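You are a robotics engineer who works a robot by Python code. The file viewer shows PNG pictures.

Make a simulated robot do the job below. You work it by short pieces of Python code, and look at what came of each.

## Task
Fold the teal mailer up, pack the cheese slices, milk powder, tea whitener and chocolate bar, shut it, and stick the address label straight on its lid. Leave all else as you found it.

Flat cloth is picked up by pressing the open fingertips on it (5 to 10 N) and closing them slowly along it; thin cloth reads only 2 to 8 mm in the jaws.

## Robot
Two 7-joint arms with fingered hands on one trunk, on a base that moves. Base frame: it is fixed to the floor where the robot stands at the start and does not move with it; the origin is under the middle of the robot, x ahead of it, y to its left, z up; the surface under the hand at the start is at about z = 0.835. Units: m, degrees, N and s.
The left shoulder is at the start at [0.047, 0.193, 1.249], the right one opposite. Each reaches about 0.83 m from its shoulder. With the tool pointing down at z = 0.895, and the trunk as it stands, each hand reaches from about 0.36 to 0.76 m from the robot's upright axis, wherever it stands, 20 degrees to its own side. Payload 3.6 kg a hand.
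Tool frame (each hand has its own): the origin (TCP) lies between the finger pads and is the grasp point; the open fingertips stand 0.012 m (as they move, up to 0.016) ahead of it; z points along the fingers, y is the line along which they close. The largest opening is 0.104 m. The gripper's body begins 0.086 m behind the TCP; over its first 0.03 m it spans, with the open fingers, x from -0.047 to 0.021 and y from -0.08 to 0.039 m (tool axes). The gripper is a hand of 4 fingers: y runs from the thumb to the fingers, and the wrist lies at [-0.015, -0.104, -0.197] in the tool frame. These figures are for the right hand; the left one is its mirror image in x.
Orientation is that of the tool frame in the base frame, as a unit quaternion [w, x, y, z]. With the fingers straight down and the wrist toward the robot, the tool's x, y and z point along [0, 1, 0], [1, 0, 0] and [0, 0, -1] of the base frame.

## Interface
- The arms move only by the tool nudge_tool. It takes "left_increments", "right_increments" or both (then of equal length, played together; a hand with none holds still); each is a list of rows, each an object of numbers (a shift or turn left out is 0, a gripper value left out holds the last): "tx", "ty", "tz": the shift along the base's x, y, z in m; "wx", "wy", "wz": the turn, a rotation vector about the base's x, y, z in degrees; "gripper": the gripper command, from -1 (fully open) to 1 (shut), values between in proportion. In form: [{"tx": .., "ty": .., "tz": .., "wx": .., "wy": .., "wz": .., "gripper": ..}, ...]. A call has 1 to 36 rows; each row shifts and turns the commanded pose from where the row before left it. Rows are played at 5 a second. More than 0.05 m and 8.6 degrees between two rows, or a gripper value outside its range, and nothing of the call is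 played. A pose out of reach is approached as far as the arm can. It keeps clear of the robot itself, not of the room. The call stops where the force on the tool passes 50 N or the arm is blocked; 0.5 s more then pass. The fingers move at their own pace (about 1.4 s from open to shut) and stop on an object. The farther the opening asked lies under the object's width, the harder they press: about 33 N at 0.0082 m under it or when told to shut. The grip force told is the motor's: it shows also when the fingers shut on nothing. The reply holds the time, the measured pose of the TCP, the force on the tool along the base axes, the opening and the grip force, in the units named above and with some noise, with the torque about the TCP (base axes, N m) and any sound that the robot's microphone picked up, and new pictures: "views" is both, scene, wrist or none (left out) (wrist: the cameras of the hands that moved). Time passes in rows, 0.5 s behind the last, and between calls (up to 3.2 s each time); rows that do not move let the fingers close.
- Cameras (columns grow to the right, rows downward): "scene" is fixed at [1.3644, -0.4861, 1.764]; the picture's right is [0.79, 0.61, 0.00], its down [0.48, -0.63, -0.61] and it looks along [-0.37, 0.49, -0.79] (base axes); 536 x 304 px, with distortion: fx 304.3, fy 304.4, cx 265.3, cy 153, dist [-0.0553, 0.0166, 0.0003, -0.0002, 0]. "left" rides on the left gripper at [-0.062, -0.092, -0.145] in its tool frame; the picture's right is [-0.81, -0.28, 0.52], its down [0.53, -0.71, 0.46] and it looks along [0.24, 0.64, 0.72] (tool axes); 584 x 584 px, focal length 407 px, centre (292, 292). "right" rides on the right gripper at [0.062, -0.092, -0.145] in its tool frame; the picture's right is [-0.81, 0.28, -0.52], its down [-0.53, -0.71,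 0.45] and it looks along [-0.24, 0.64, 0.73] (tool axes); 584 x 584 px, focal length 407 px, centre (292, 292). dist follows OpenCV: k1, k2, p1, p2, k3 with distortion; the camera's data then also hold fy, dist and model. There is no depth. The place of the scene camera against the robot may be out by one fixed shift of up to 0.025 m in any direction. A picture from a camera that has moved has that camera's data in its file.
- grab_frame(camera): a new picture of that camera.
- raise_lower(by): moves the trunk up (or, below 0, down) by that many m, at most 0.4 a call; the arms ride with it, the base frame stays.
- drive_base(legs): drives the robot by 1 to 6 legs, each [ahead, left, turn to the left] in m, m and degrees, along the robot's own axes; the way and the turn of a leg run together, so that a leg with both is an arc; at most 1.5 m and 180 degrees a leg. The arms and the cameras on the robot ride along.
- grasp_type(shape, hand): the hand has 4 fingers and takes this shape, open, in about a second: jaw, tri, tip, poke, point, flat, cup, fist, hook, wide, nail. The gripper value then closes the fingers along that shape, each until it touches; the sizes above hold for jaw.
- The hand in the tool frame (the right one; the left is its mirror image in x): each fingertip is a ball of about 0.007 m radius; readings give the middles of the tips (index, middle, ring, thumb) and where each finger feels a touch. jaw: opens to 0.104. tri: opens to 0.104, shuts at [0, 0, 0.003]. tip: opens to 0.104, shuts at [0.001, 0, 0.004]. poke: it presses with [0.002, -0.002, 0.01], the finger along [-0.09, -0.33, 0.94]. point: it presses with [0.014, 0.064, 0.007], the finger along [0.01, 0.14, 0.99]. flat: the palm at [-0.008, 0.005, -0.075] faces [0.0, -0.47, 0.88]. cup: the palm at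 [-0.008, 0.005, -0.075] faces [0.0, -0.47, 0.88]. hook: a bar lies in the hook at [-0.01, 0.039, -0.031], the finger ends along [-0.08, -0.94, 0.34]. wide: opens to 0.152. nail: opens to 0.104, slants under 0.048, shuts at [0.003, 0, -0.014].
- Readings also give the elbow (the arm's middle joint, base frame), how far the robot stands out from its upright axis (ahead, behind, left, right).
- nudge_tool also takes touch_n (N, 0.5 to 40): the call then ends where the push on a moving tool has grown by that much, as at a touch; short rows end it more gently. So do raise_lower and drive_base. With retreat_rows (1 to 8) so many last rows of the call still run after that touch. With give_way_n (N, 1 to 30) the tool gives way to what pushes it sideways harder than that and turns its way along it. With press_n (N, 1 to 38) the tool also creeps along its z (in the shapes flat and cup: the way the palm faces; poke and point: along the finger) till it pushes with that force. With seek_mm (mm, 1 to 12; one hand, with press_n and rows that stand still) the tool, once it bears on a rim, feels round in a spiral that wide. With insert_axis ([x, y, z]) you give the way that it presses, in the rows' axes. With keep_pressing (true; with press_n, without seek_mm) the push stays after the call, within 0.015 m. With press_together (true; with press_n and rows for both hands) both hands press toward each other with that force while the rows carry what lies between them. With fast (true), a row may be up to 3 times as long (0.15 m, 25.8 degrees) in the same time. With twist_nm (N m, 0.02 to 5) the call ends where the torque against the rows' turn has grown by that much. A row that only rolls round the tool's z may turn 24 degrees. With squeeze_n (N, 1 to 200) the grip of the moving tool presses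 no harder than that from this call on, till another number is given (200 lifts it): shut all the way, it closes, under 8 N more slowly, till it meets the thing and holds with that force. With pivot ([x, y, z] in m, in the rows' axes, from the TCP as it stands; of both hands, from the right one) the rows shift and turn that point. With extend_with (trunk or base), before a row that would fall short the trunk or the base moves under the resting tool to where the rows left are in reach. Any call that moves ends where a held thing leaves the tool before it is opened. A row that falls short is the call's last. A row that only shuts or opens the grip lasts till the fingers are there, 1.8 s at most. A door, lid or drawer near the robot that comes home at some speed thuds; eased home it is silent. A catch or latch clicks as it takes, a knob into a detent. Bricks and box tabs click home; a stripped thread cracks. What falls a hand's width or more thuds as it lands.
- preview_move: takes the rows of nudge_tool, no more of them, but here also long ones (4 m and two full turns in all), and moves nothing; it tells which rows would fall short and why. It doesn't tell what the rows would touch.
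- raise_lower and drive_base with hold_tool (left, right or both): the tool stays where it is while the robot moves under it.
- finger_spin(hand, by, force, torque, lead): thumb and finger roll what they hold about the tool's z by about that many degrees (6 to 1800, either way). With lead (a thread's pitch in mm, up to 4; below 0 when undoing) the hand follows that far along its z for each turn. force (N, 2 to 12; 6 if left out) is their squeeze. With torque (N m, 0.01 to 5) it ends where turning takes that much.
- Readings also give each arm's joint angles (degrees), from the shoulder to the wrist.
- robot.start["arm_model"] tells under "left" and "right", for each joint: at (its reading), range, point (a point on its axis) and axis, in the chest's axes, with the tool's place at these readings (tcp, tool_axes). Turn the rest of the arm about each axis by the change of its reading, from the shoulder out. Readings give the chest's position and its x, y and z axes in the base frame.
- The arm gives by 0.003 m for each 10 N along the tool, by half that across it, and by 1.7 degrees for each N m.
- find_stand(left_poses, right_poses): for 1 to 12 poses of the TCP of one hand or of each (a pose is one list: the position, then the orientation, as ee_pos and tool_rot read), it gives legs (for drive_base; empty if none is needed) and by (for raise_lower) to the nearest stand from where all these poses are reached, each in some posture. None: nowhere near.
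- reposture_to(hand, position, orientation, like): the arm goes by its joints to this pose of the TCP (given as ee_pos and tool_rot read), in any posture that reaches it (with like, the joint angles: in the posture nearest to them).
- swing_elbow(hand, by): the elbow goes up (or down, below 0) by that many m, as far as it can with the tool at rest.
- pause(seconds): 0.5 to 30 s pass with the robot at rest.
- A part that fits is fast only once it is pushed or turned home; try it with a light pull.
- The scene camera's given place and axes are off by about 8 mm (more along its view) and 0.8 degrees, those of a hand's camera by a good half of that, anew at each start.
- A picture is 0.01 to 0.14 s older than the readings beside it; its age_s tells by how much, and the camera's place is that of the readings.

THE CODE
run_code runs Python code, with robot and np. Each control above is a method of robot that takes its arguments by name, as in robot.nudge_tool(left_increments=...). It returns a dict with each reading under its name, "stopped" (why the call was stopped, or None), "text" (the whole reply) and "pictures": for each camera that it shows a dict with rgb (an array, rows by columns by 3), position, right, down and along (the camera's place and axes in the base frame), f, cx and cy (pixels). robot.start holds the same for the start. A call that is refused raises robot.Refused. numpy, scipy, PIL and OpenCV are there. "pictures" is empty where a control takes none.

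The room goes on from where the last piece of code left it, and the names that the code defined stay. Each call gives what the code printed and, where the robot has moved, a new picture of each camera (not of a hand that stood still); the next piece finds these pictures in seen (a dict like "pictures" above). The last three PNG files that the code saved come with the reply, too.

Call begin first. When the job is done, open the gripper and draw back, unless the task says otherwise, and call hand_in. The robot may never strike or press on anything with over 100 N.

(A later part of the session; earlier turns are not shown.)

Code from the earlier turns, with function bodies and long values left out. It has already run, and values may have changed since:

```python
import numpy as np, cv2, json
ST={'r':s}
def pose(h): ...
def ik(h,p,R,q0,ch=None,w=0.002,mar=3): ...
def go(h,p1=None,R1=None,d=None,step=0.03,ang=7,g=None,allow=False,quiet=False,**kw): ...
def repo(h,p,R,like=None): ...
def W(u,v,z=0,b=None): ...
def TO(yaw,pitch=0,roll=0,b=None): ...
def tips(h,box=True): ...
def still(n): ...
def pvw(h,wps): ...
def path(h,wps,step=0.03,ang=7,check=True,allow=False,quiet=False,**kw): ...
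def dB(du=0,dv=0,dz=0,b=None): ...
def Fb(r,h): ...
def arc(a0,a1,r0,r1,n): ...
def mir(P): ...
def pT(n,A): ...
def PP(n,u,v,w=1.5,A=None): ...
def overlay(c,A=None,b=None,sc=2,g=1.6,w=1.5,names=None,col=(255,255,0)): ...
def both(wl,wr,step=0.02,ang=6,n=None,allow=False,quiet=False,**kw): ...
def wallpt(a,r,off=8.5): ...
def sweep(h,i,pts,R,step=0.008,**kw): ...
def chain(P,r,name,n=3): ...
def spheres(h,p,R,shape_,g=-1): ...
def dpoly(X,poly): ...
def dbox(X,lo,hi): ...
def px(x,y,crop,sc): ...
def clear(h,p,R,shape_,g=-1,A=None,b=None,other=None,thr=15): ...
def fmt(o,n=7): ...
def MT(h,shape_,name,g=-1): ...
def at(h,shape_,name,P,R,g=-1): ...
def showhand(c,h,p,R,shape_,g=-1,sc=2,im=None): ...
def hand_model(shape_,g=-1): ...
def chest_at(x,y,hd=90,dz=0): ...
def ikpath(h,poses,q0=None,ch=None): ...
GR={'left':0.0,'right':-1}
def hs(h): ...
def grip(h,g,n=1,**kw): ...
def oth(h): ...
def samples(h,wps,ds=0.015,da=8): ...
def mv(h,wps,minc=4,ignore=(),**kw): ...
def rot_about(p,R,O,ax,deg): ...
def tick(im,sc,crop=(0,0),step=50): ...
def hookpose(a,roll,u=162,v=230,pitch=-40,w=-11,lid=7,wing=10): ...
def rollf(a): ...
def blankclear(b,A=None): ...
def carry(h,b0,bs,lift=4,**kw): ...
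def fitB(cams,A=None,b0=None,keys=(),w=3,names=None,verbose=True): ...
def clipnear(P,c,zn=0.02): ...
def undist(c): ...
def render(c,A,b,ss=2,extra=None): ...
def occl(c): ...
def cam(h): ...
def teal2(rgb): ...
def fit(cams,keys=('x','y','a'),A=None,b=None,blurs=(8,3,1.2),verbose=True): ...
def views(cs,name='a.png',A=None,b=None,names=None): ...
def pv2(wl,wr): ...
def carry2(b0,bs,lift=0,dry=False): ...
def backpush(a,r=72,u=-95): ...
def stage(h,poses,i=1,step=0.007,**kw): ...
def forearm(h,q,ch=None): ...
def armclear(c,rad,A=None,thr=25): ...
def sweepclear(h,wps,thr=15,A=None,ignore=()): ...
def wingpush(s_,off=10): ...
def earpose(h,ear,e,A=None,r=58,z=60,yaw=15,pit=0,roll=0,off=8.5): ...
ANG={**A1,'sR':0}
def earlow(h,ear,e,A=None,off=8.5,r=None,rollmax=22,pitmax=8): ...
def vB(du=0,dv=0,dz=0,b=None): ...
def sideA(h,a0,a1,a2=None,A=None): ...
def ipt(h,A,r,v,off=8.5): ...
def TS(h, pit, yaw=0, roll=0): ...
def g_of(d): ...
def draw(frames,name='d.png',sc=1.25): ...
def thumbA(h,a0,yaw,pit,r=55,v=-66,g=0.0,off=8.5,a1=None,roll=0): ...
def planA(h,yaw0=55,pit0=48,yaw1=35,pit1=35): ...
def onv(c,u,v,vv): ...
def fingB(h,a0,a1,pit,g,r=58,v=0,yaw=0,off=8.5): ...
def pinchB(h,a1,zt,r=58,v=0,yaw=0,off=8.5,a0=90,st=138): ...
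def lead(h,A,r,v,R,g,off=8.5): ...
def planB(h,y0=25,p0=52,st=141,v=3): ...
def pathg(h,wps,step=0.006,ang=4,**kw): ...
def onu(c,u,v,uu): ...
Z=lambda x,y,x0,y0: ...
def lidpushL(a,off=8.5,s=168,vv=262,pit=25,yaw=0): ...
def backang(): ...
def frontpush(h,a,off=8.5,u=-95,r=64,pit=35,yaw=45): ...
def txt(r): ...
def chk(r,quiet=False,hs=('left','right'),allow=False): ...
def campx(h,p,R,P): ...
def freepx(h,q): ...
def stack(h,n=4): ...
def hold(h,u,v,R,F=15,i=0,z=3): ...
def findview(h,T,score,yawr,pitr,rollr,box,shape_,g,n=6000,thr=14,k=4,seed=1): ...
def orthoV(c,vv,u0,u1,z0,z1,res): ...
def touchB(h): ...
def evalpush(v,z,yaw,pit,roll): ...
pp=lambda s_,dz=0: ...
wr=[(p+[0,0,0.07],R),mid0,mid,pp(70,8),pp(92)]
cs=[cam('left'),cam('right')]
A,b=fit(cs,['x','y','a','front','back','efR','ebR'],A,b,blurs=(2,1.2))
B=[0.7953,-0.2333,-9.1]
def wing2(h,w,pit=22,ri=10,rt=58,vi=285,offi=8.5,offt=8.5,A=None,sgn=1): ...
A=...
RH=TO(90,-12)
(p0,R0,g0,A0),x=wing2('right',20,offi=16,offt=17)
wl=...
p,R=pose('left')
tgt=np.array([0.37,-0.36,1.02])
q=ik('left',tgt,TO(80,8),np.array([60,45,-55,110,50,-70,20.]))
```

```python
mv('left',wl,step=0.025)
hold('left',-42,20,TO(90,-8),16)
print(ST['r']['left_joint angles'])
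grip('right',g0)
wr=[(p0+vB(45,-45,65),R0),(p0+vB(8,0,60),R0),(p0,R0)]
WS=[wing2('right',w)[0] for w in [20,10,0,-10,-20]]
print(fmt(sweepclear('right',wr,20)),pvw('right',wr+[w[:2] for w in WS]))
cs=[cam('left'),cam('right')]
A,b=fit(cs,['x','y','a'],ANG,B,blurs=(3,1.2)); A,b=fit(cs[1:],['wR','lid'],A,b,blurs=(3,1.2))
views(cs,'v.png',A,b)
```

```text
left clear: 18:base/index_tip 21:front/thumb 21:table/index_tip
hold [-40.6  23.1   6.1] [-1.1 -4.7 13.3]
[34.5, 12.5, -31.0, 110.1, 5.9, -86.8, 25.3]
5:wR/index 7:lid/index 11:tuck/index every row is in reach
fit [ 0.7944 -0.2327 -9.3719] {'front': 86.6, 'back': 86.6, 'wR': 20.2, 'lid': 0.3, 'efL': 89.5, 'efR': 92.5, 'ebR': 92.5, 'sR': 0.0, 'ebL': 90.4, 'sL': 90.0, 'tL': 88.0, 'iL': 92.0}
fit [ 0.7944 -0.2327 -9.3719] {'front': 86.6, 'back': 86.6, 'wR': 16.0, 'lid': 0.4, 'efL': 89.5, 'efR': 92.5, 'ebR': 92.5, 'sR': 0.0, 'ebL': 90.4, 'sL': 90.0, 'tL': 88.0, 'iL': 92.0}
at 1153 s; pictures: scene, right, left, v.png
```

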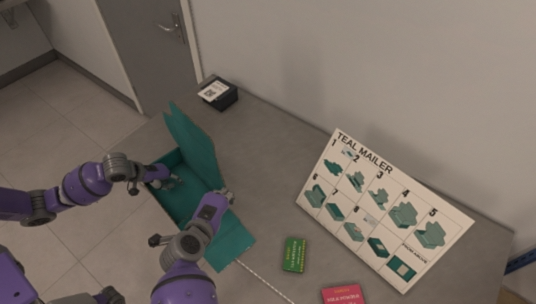

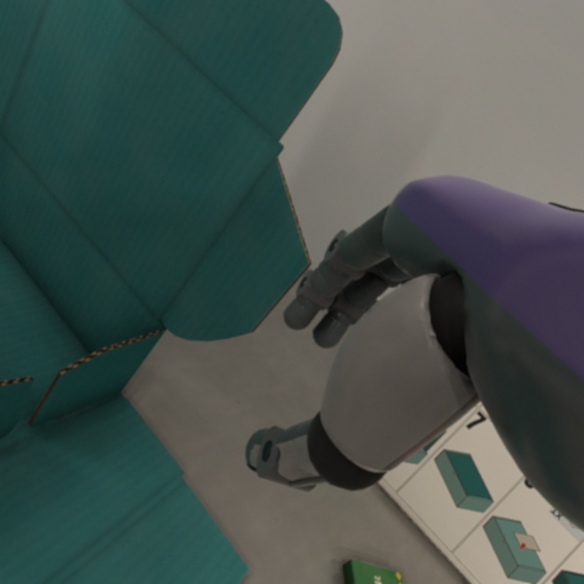

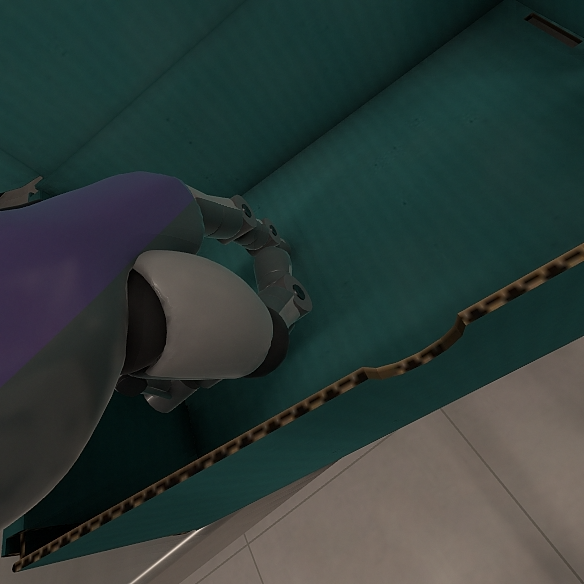

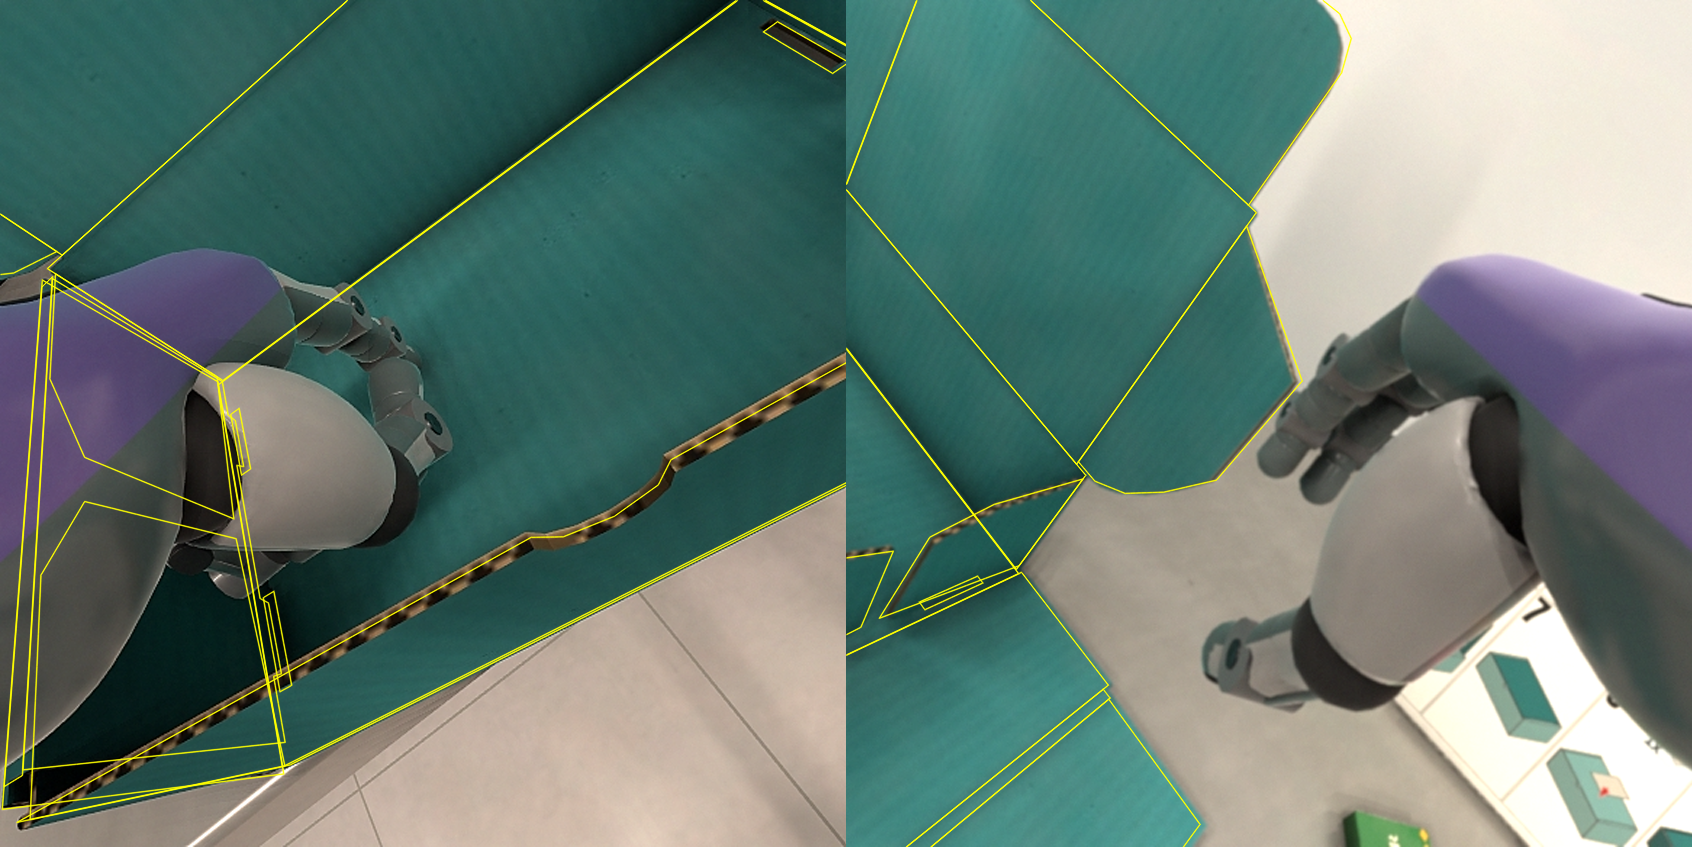

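```python
B=[0.7945,-0.2328,-9.35]; ANG.update(wR=18)
(p0,R0,g0,A0),x=wing2('right',18,offi=17,offt=17)
wr=[(p0+vB(45,-45,65),R0),(p0+vB(8,0,60),R0),(p0,R0)]
mv('right',wr,step=0.015)
h='right'
Aw={**ANG,'back':89}
for ws in [[16],[8,0],[-8,-16]]:
    r=pathg('right',[wing2('right',w,A=Aw)[0] for w in ws],step=0.005)
    if np.linalg.norm(Fb(r,'right'))>4: break
print(touchB('right'))
cs=[cam('left'),cam('right')]
A,b=fit(cs[1:],['wR','lid','back'],{**Aw,'wR':ws[-1]},B,blurs=(3,1.2))
views(cs,'v.png',A,b)
```

```text
right clear: 6:wR/index 7:lid/index 12:tuck/index
mid [143.5 101.2 205.4] th [170.1  60.1 188.1] F [0.1 0.4 0.4] w 0.0395 gf 1.5 [0, 3] other [ 0.1 -1.4 15.3]
mid [136.9 107.9 206.4] th [176.4  73.5 185.9] F [0.7 0.2 0.1] w 0.0414 gf 1.5 [0, 3] other [-0.1 -2.1 15.7]
mid [127.5 113.3 206.7] th [175.3  91.1 185.8] F [ 0.8 -0.   0.6] w 0.0414 gf 0.8 [0, 3] other [-0.2 -1.5 15.6]
[[125.0, 88.9, 232.7], None, None, [172.9, 98.3, 186.1]]
fit [ 0.7945 -0.2328 -9.35  ] {'front': 86.6, 'back': 86.9, 'wR': -14.9, 'lid': 3.4, 'efL': 89.5, 'efR': 92.5, 'ebR': 92.5, 'sR': 0.0, 'ebL': 90.4, 'sL': 90.0, 'tL': 88.0, 'iL': 92.0}
at 1162 s; pictures: scene, right, left, v.png
```

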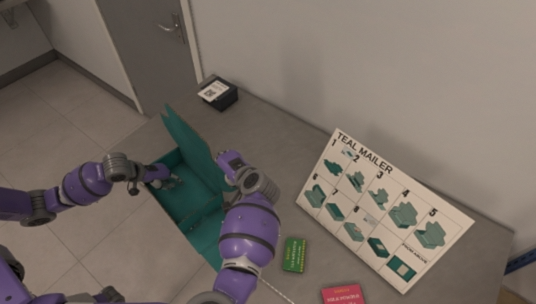

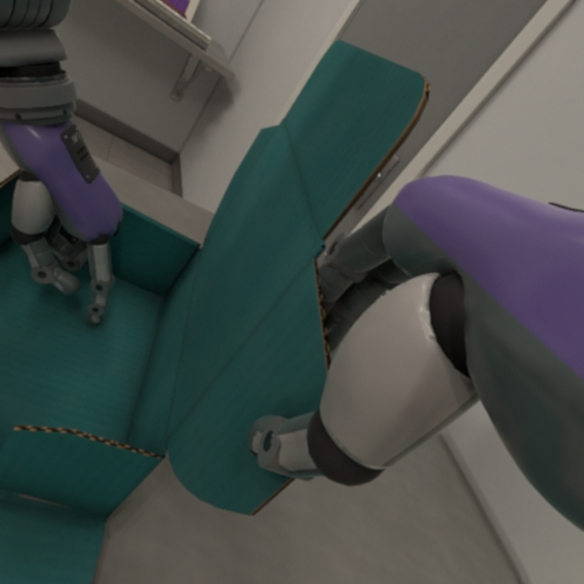

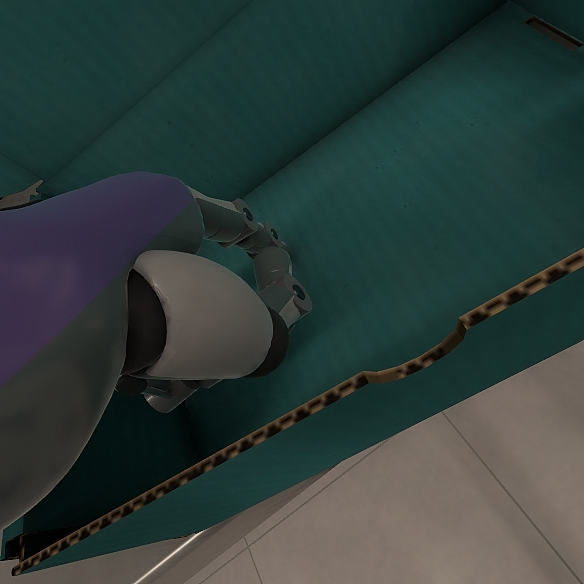

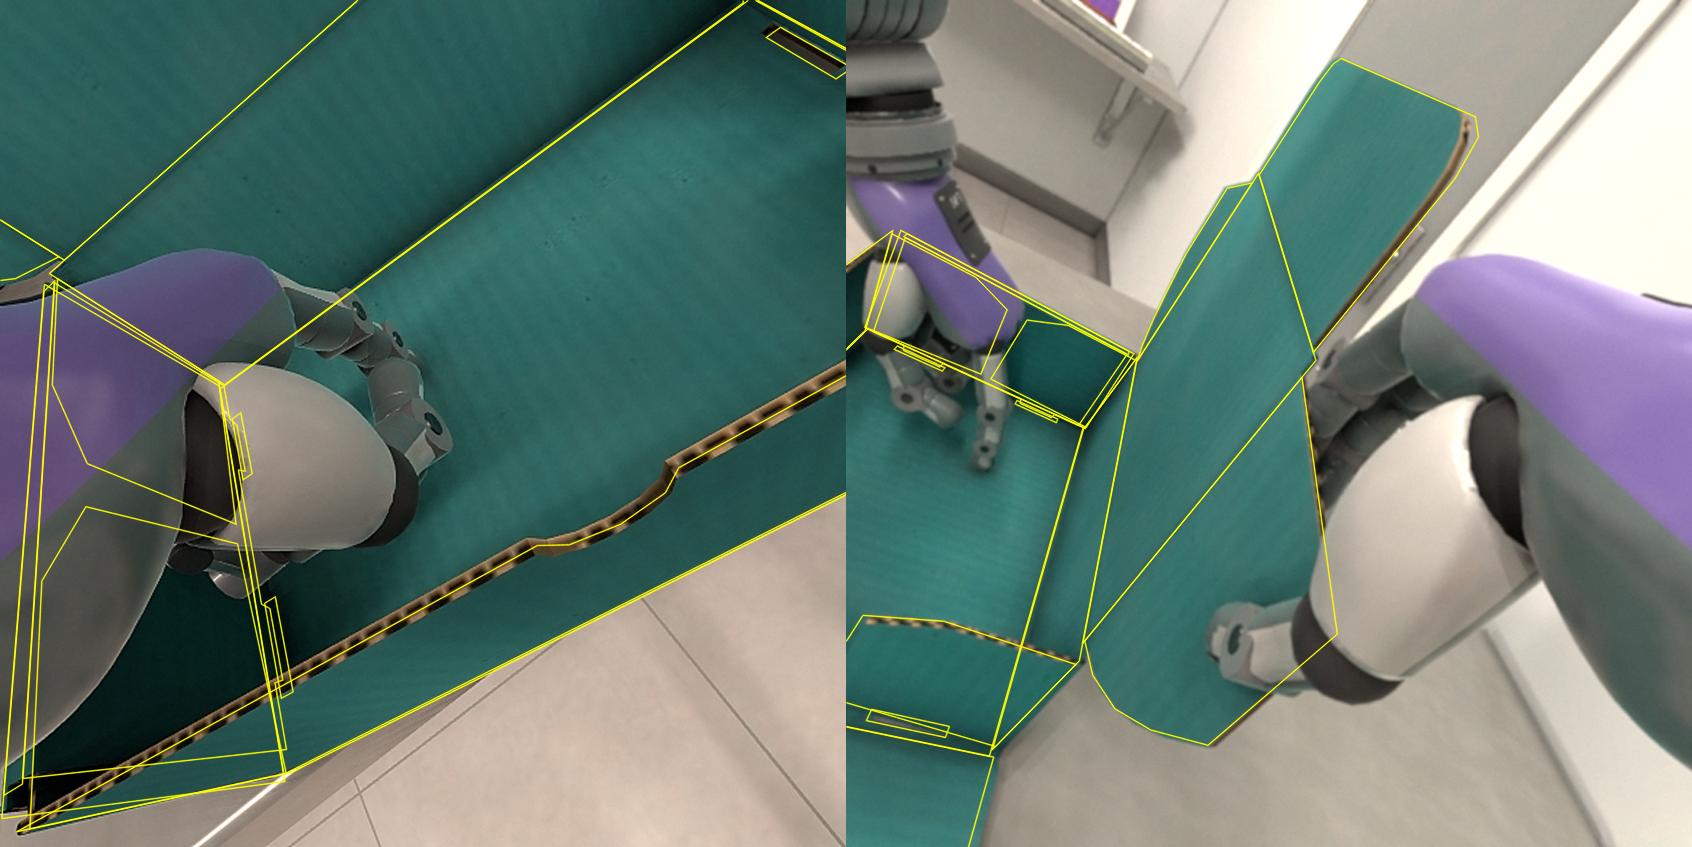

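```python
robot.pause(seconds=20)
Aw={**ANG,'back':87}
w_=wing2('right',-3,offi=14,offt=16,A=Aw)[0]
r=pathg('right',[wing2('right',-8,A=Aw)[0],w_],step=0.005)
p,R=pose('right'); go('right',d=vB(10,0,65),step=0.012,quiet=True); go('right',d=vB(70,-30,0),quiet=True)
mv('right',[(W(235,0,190),TS('right',25,40))],step=0.025)
cs=[cam('left'),cam('right')]
A,b=fit(cs[1:],['wR','lid','back'],{**ANG,'wR':0},B,blurs=(4,2,1.2))
views(cs,'v.png',A,b)
```

```text
mid [138.8 117.  202. ] th [176.8  76.6 179.5] F [ 0.2 -0.3 -0.2] w 0.0452 gf 0.0 [] other [ 0.  -0.9 15.2]
right clear: 
fit [ 0.7945 -0.2328 -9.35  ] {'front': 86.6, 'back': 86.7, 'wR': -3.6, 'lid': 2.1, 'efL': 89.5, 'efR': 92.5, 'ebR': 92.5, 'sR': 0.0, 'ebL': 90.4, 'sL': 90.0, 'tL': 88.0, 'iL': 92.0}
at 1189 s; pictures: scene, right, v.png
```

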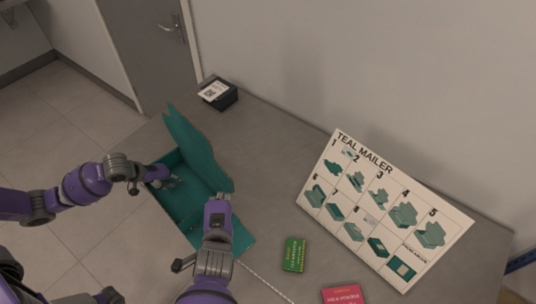

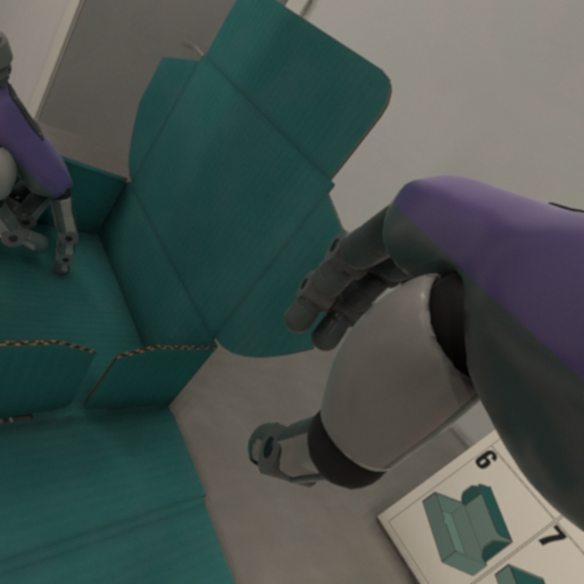

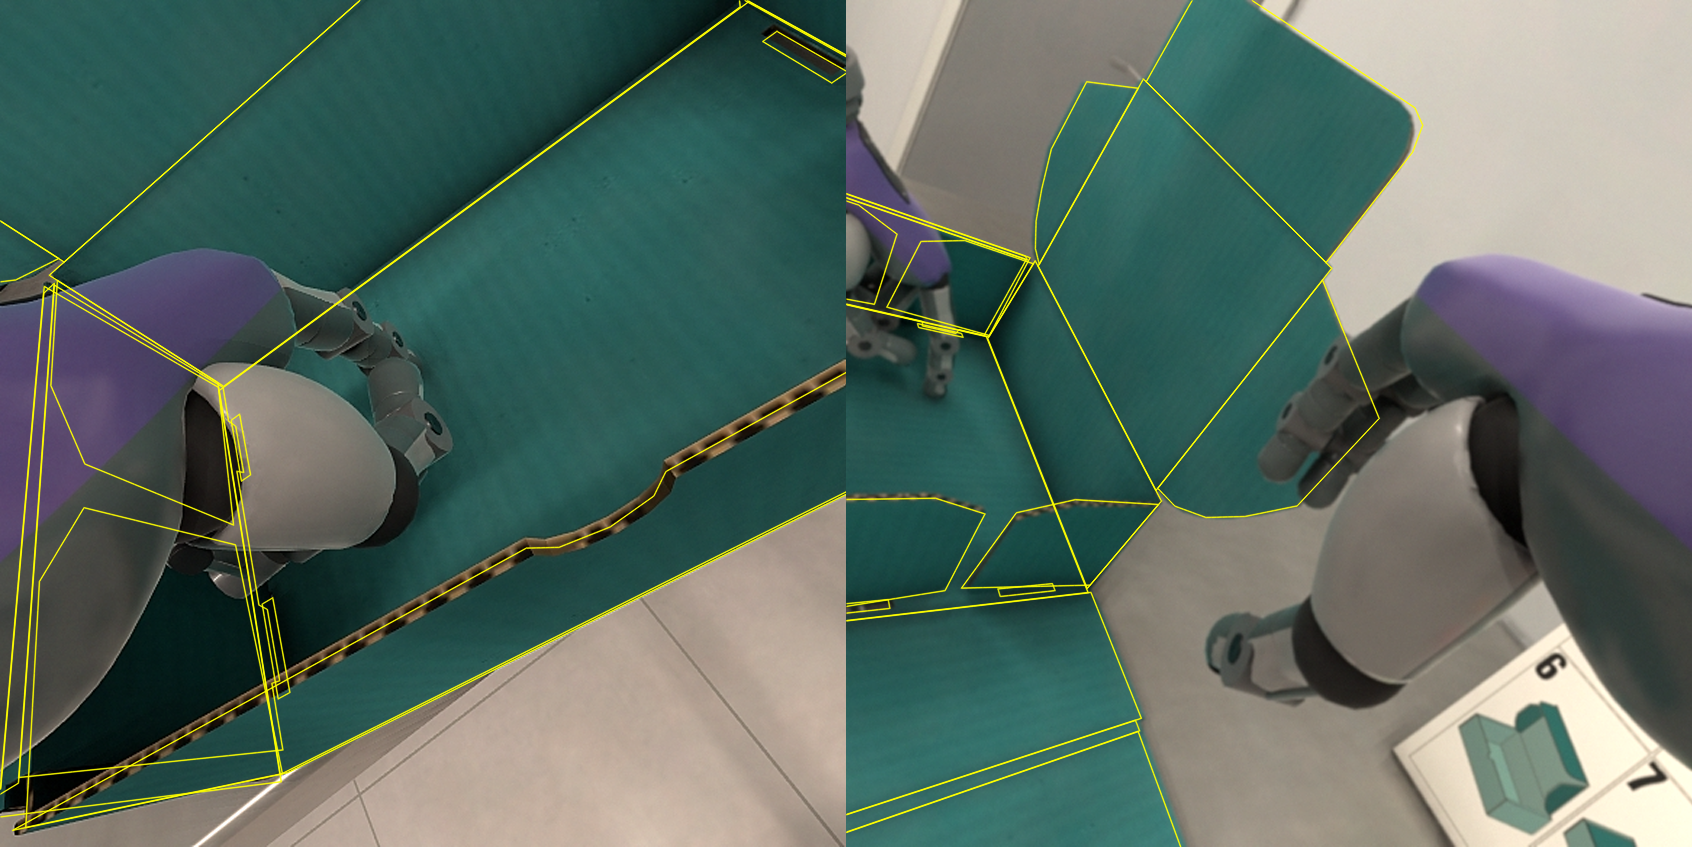

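```python
ANG.update(wR=-3.5,lid=2)
h='right'; grip(h,0.0)
def wallpush(h,wall,a,off=8.5,s=100,r=64,pit=35,yaw=45,fing='ring'):
    sg=1 if h=='right' else -1; sv=1 if wall=='back' else -1
    A={**ANG,wall:a}; R=TS(h,pit,yaw)
    return at(h,'jaw',fing,W(*PP(wall,sg*s,sv*(81.5+r),1.5-off,A)),R,GR[h]),A
p,R=pose(h)
for pit,yaw in [(45,-10),(50,0),(55,-5),(40,-15)]:
    po,A=wallpush(h,'back',87,8.5,s=113,r=52,pit=pit,yaw=yaw,fing='index')
    pre=wallpush(h,'back',87,22,s=113,r=52,pit=pit,yaw=yaw,fing='index')[0]
    w=[(pre[0]+vB(100,-40,50),pre[1]),(pre[0]+vB(60,0,0),pre[1]),pre]
    print(pit,yaw,fmt(clear(h,*po,'jaw',0,A,thr=20),5),'|',fmt(sweepclear(h,w,20),4),pvw(h,w+[po])[:100])
```

```text
45 -10 -2:wR/index -1:back/index -1:ebR/index 0:back/index_tip 0:table/thumb_tip | -1:table/thumb_tip 11:wR/index 12:back/index 12:ebR/index right hand would fall short: row 7, 8, 9 (row 7: the arm is stretched; short by 0.008 m and 3.0 degr
50 0 -5:wR/index -4:table/thumb_tip -3:back/index -3:ebR/index -2:table/thumb | -5:table/thumb_tip 6:wR/index 9:tea/wrist 10:back/index right hand would fall short: row 7, 8 (row 7: the arm is stretched; short by 0.031 m and 0.0 degrees
55 -5 -11:tea/wrist -7:table/thumb_tip -6:table/thumb -2:wR/index -1:back/index | -12:tea/wrist -7:table/thumb_tip 10:wR/index 12:back/index right hand would fall short: row 7, 8, 9 (row 7: the arm is stretched; short by 0.011 m and 4.0 degr
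40 -15 -1:wR/index -1:back/index 0:back/index_tip 0:ebR/index 0:lid/index | 4:table/thumb_tip 11:wR/index 12:back/index 12:ebR/index right hand would fall short: row 8, 9, 10 (row 8: the arm is stretched; short by 0.012 m and 5.0 deg
at 1190 s; pictures: scene, right
```

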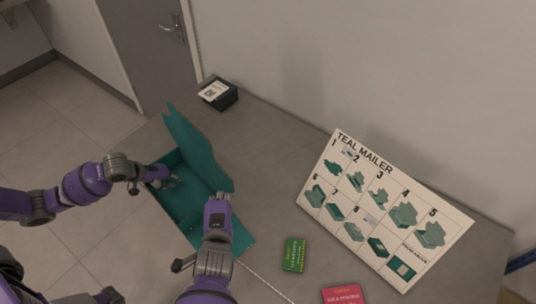

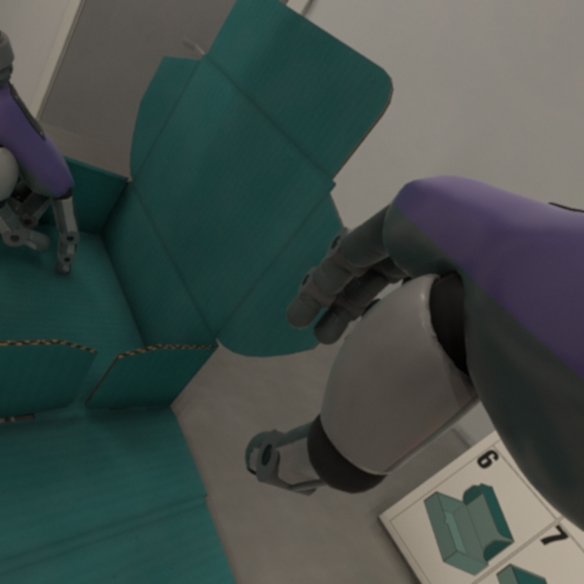

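```python
prm=(60,50,40,35); pl=planA(h,*prm)
pre1=thumbA(h,0,prm[0],prm[1],v=-62,off=25)[0]; pre0=(pre1[0]+vB(10,-60,0),pre1[1]); preU=(pre0[0]+[0,0,0.11],pre0[1])
w=[preU,pre0]
print(fmt(sweepclear(h,w,25)),pvw(h,w+[pre1]+[p_[0] for p_ in pl[::3]]))
for po,A in pl[::2]: print('  ',A['sR'],fmt(clear(h,*po,'jaw',0,A,other=hs('left'),thr=20),4))
PB=planB(h,12,st=137)
pre=(PB[0][0]+vB(20,0,-12),PB[0][1])
print(pvw(h,[(pre[0]+vB(10,-70,0),pre[1]),pre]+[w_[:2] for w_ in PB[::3]]+[PB[-1][:2]]))
for w_ in PB[::3]: print(w_[3]['sR'],w_[3]['iR'],round(w_[2],2),fmt(clear(h,w_[0],w_[1],'jaw',w_[2],w_[3],other=hs('left'),thr=20),6))
```

```text
17:iR/middle_tip every row is in reach
   0 -6:iR/thumb 0:iR/thumb_tip
   8 -7:iR/thumb 0:iR/thumb_tip
   20 -7:iR/thumb 0:iR/thumb_tip
   36 0:iR/thumb_tip 1:iR/thumb 17:iR/ring_tip
   54 0:iR/thumb_tip 2:iR/thumb 14:iR/ring_tip 18:iR/ring
   72 0:iR/thumb_tip 4:iR/thumb 14:iR/ring_tip 17:iR/middle_tip
   90 0:iR/thumb_tip 5:iR/thumb 16:iR/ring_tip 18:iR/middle_tip
every row is in reach
48 3.5 -0.35 -1:iR/index 0:iR/index_tip 2:iR/middle 3:iR/middle_tip 6:iR/ring 7:iR/ring_tip
73 9 -0.35 0:iR/index_tip 2:iR/index 3:iR/middle_tip 6:iR/middle 9:iR/ring_tip 12:iR/ring
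90 22 -0.35 0:iR/index_tip 1:iR/middle_tip 4:iR/index 5:iR/middle 6:iR/ring_tip 10:iR/ring
90 45 -0.27 0:sR/thumb_tip 0:iR/index_tip 0:iR/middle_tip 3:sR/thumb 4:iR/ring_tip 5:iR/index
90 60 -0.05 0:sR/thumb_tip 0:iR/index_tip 0:iR/middle_tip 2:sR/thumb 3:iR/ring_tip 5:iR/middle
90 75 0.34 0:sR/thumb_tip 0:iR/middle_tip 0:iR/index_tip 1:iR/ring_tip 3:sR/thumb 4:iR/index
at 1190 s; pictures: scene
```

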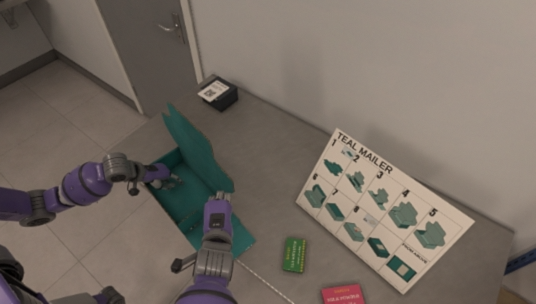

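```python
mv(h,w,step=0.025)
pre1=thumbA(h,0,prm[0],prm[1],v=-64,off=25)[0]
r=path(h,[pre1],step=0.008,touch_n=4,quiet=True); print(tips(h)[3],Fb(r,h))
for a_,b_ in [(0,3),(3,6),(6,9),(9,11),(11,13)]:
    r=stage(h,[p_[0] for p_ in pl[a_:b_]],i=3,step=0.006)
    if np.linalg.norm(Fb(r,h))>5: break
cs=[cam('right'),cam('left')]
A,b=fit(cs[:1],['sR','iR'],pl[b_-1][1],B,blurs=(4,2.5,1.2))
views(cs,'v.png',A,b)
```

```text
right clear: 17:iR/middle_tip
[272.9 -66.7 -22.7] [-0.1  0.9  0.3]
[272.3 -62.5  17.5] [ 0.1 -0.6 -0.5] [3] other [-1.1 -2.  15.6]
[249.  -57.8  80.5] [ 0.3 -0.6 -0.9] [3] other [-0.9 -0.6 16. ]
[194.7 -58.9 123.5] [ 1.  -0.5 -0.1] [3] other [-1.   0.4 15.3]
[154.3 -58.5 143. ] [1.  0.3 0.1] [3] other [-0.5 -0.5 15.9]
[109.5 -58.4 141.3] [ 1.9 -0.2  0.3] [3] other [-0.6  0.6 15.8]
fit [ 0.7945 -0.2328 -9.35  ] {'front': 86.6, 'back': 86.6, 'wR': -3.5, 'lid': 2.0, 'efL': 89.5, 'efR': 92.5, 'ebR': 92.5, 'sR': 85.6, 'ebL': 90.4, 'sL': 90.0, 'tL': 88.0, 'iL': 92.0, 'tR': 14.0, 'iR': 18.0}
at 1213 s; pictures: scene, right, left, v.png
```

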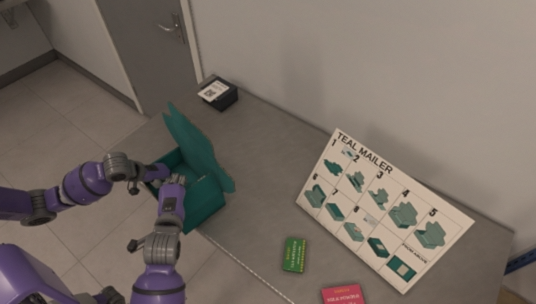

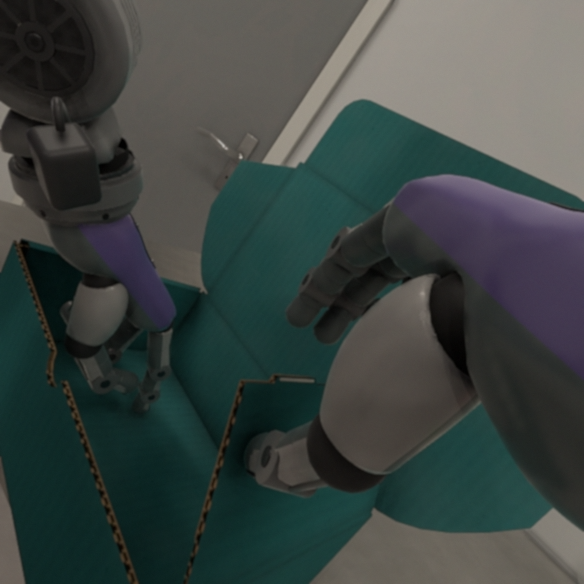

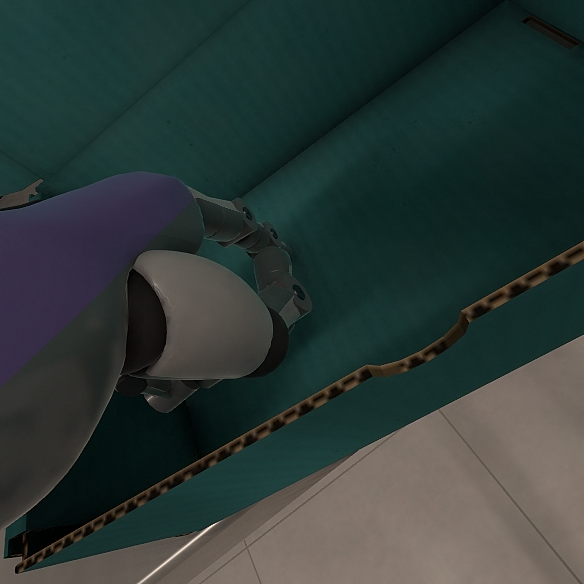

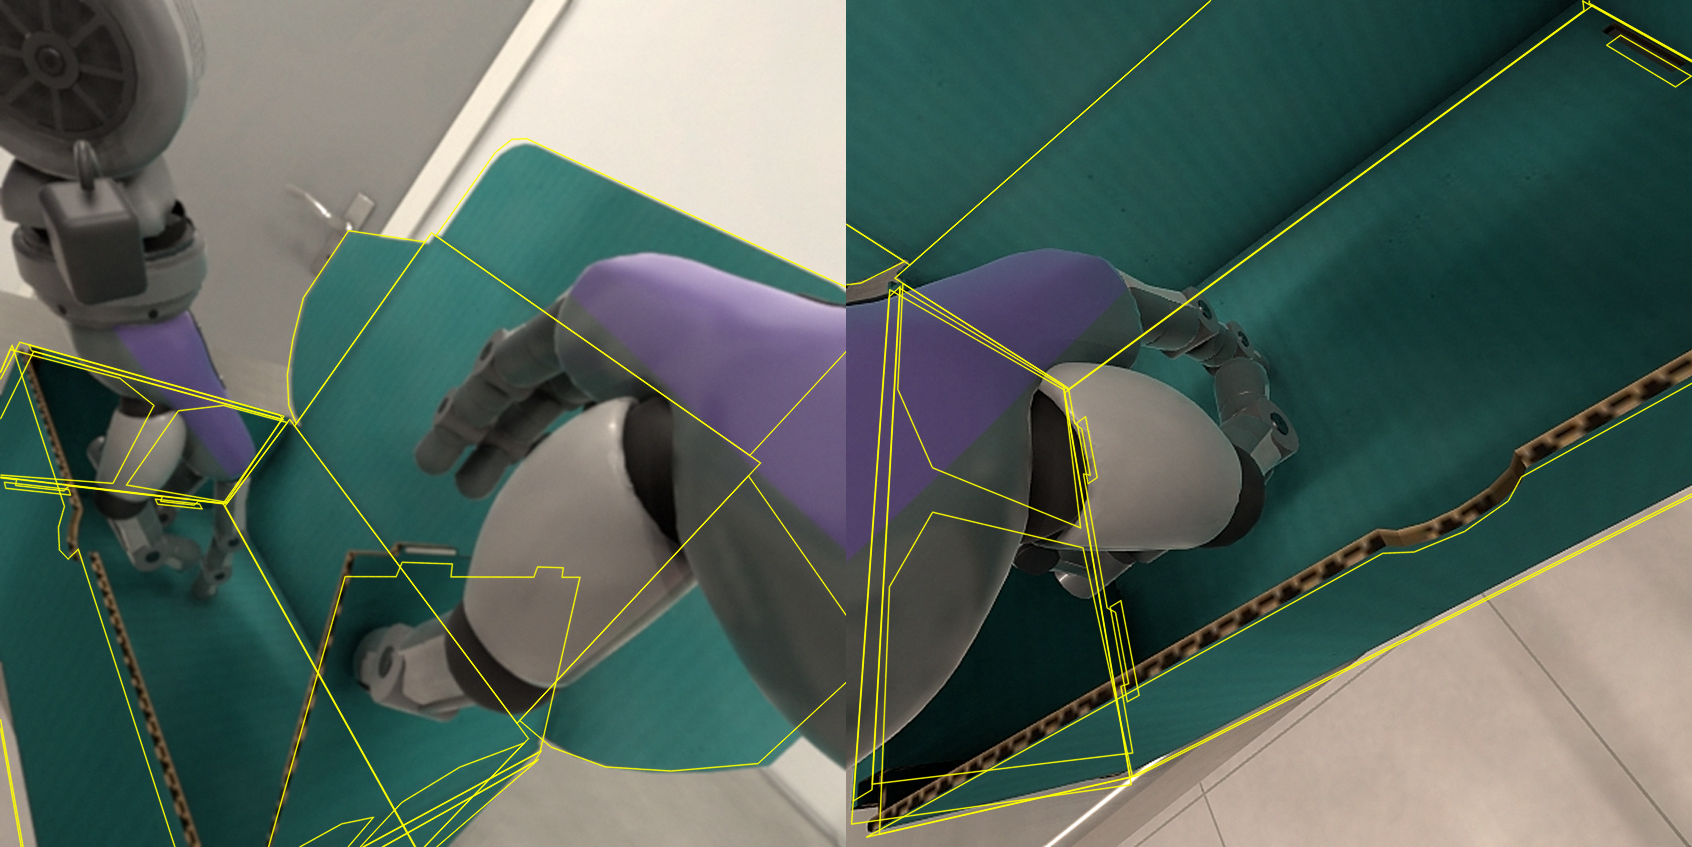

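```python
r=stage(h,[thumbA(h,90,40,35,v=-58,a1=a1)[0] for a1 in [17,20]],i=3)
robot.pause(seconds=30); robot.pause(seconds=30)
back_=[thumbA(h,a0,40,35,v=-58,a1=a1)[0] for a0,a1 in [(90,12),(82,8),(74,4),(66,2)]]
r=stage(h,back_,i=3,step=0.01)
go(h,d=vB(5,-20,12),quiet=True); go(h,d=vB(15,-55,0),quiet=True)
cs=[cam('right'),cam('left')]
A,b=fit(cs[:1],['sR','iR'],sideA(h,74,8),B,blurs=(6,4,2.5,1.2))
A,b=fit(cs,['x','y','a','sR','iR'],A,B,blurs=(2.5,1.2))
views(cs,'v.png',A,b); print(Fb(ST['r'],'left'),tips('left')[0])
```

```text
[100.3 -58.5 137.6] [ 2.5 -0.3  0.7] [3] other [-1.2 -0.1 15.7]
[191.8 -59.5 128.9] [ 0.2  0.2 -0.4] [] other [ 0.4  0.4 15.9]
fit [ 0.7945 -0.2328 -9.35  ] {'front': 86.6, 'back': 86.6, 'wR': -3.5, 'lid': 2.0, 'efL': 89.5, 'efR': 92.5, 'ebR': 92.5, 'sR': 75.6, 'ebL': 90.4, 'sL': 90.0, 'tL': 88.0, 'iL': 92.0, 'tR': 8.0, 'iR': 5.8}
fit [ 0.7965 -0.2303 -9.2771] {'front': 86.6, 'back': 86.6, 'wR': -3.5, 'lid': 2.0, 'efL': 89.5, 'efR': 92.5, 'ebR': 92.5, 'sR': 75.8, 'ebL': 90.4, 'sL': 90.0, 'tL': 88.0, 'iL': 92.0, 'tR': 8.0, 'iR': 10.5}
[ 0.4  0.4 15.9] [-38.7  20.9   9.1]
at 1280 s; pictures: scene, right, left, v.png
```

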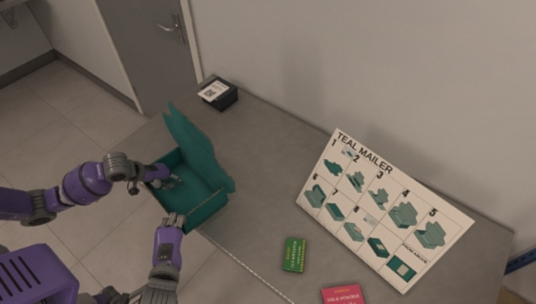

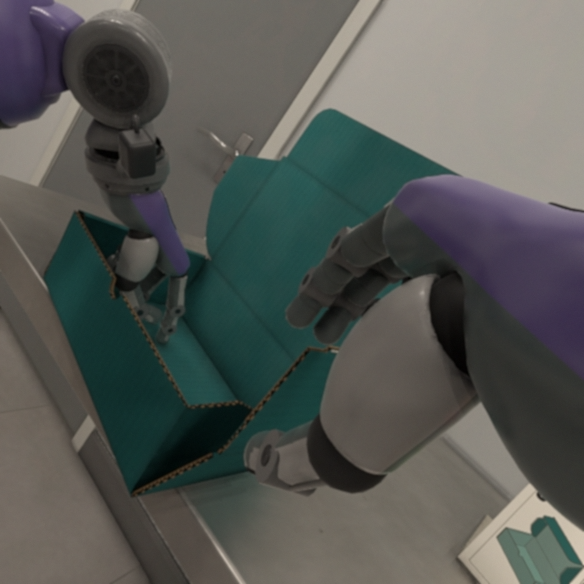

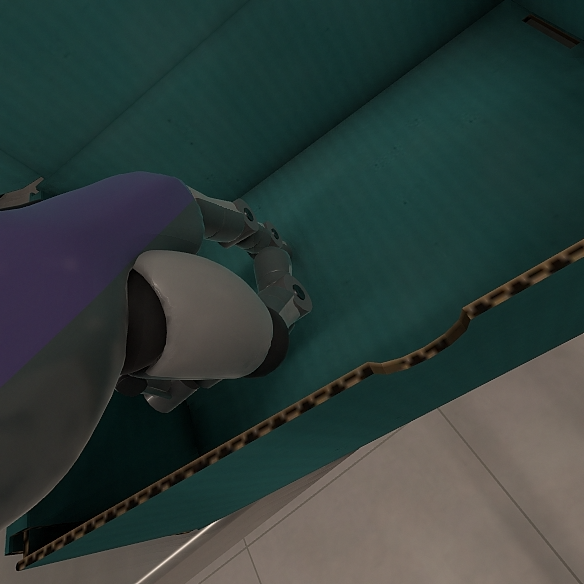

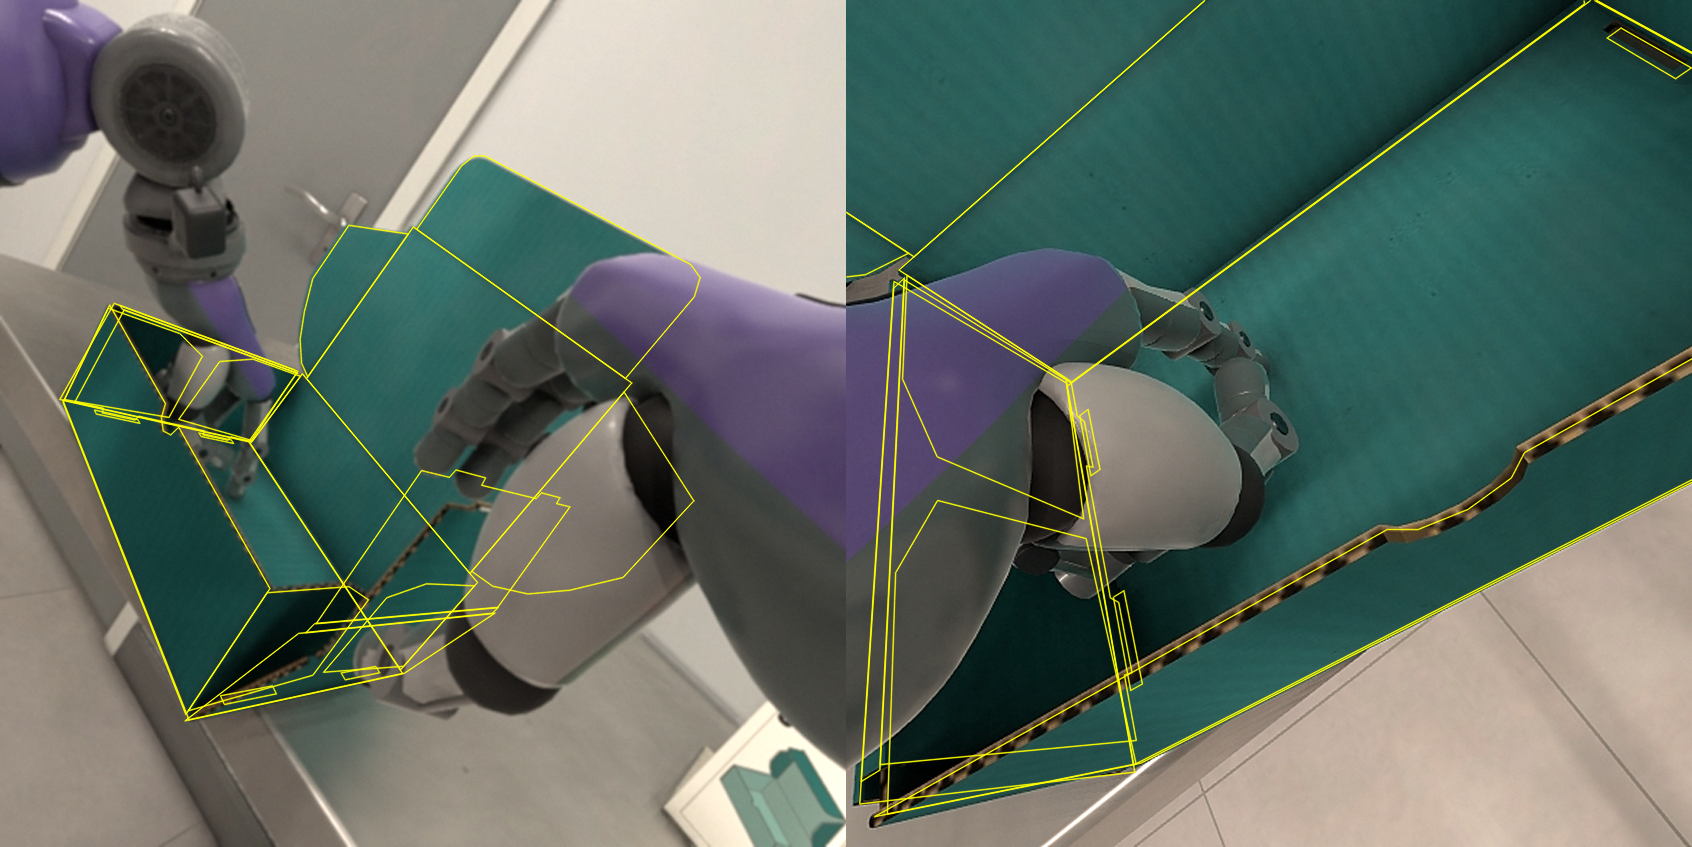

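```python
B=[0.7963,-0.2305,-9.3]; ANG.update(sR=68,tR=11,iR=11)
def planB2(h,y0=10,st=137,v=5):
    out=[]
    for a0,a1,pit,yaw,r_ in [(68,10,48,y0,60),(78,11,46,y0,59),(90,14,45,y0*.7,58),(90,22,42,y0*.4,57)]:
        A=sideA(h,a0,a1); g=-0.2; out.append((*lead(h,A,r_,v,TS(h,pit,yaw),g),g,A))
    for a1,zt,r_ in [(30,68,55),(38,63,54),(45,58,54),(50,54,54),(55,50,54),(60,46,54),(65,43,54),(70,40,53),(75,36,53),(80,33,53),(84,31,54)]:
        po,g,A,pit=pinchB(h,a1,zt,r_,v=v-5,st=st); out.append((*po,g,A))
    return out
PB=planB2(h); print([round(w_[2],2) for w_ in PB])
pre=(PB[0][0]+vB(25,0,-4),PB[0][1])
p,R=pose(h)
mv(h,[(p+vB(45,-10,0),R)]); grip(h,-0.2,squeeze_n=20)
mv(h,[(pre[0]+vB(30,-110,0),pre[1]),(pre[0]+vB(20,0,0),pre[1]),pre],step=0.02)
for a_,b_ in [(0,3),(3,5),(5,6),(6,7)]:
    r=pathg(h,PB[a_:b_],step=0.006); print('   ',touchB(h))
    if np.linalg.norm(Fb(r,h))>7: break
cs=[cam('right'),cam('left')]
views(cs,'v.png',PB[b_-1][3],B)
```

```text
[-0.2, -0.2, -0.2, -0.2, -0.23, -0.22, -0.2, -0.17, -0.11, -0.03, 0.08, 0.21, 0.34, 0.49, 0.62]
right clear: 22:iR/middle_tip
right clear: 
mid [112.    4.7 147.4] th [165.  -12.9  92.7] F [ 0.6 -0.4  0.2] w 0.0617 gf 0.1 [0] other [-0.8 -0.3 15.5]
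    [[101.0, -15.3, 142.5], None, None, None]
mid [ 82.4   4.9 124.5] th [136.8  -6.1  68.9] F [1.3 0.  1.1] w 0.0629 gf 0.0 [1] other [-0.8 -0.4 16.5]
    [None, [75.8, 3.3, 118.7], None, None]
mid [ 77.1   4.8 110.2] th [139.8  -6.3  63.5] F [-0.  -0.7  2. ] w 0.0636 gf 0.0 [1] other [-0.1 -0.1 15.6]
    [None, [72.4, 4.1, 102.3], None, None]
mid [70.2  6.3 97. ] th [137.8  -5.1  59.4] F [0.9 0.4 1.6] w 0.0631 gf 0.0 [1] other [-0.4 -0.4 15.9]
    [None, [66.0, 5.3, 90.0], None, None]
at 1294 s; pictures: scene, right, left, v.png
```

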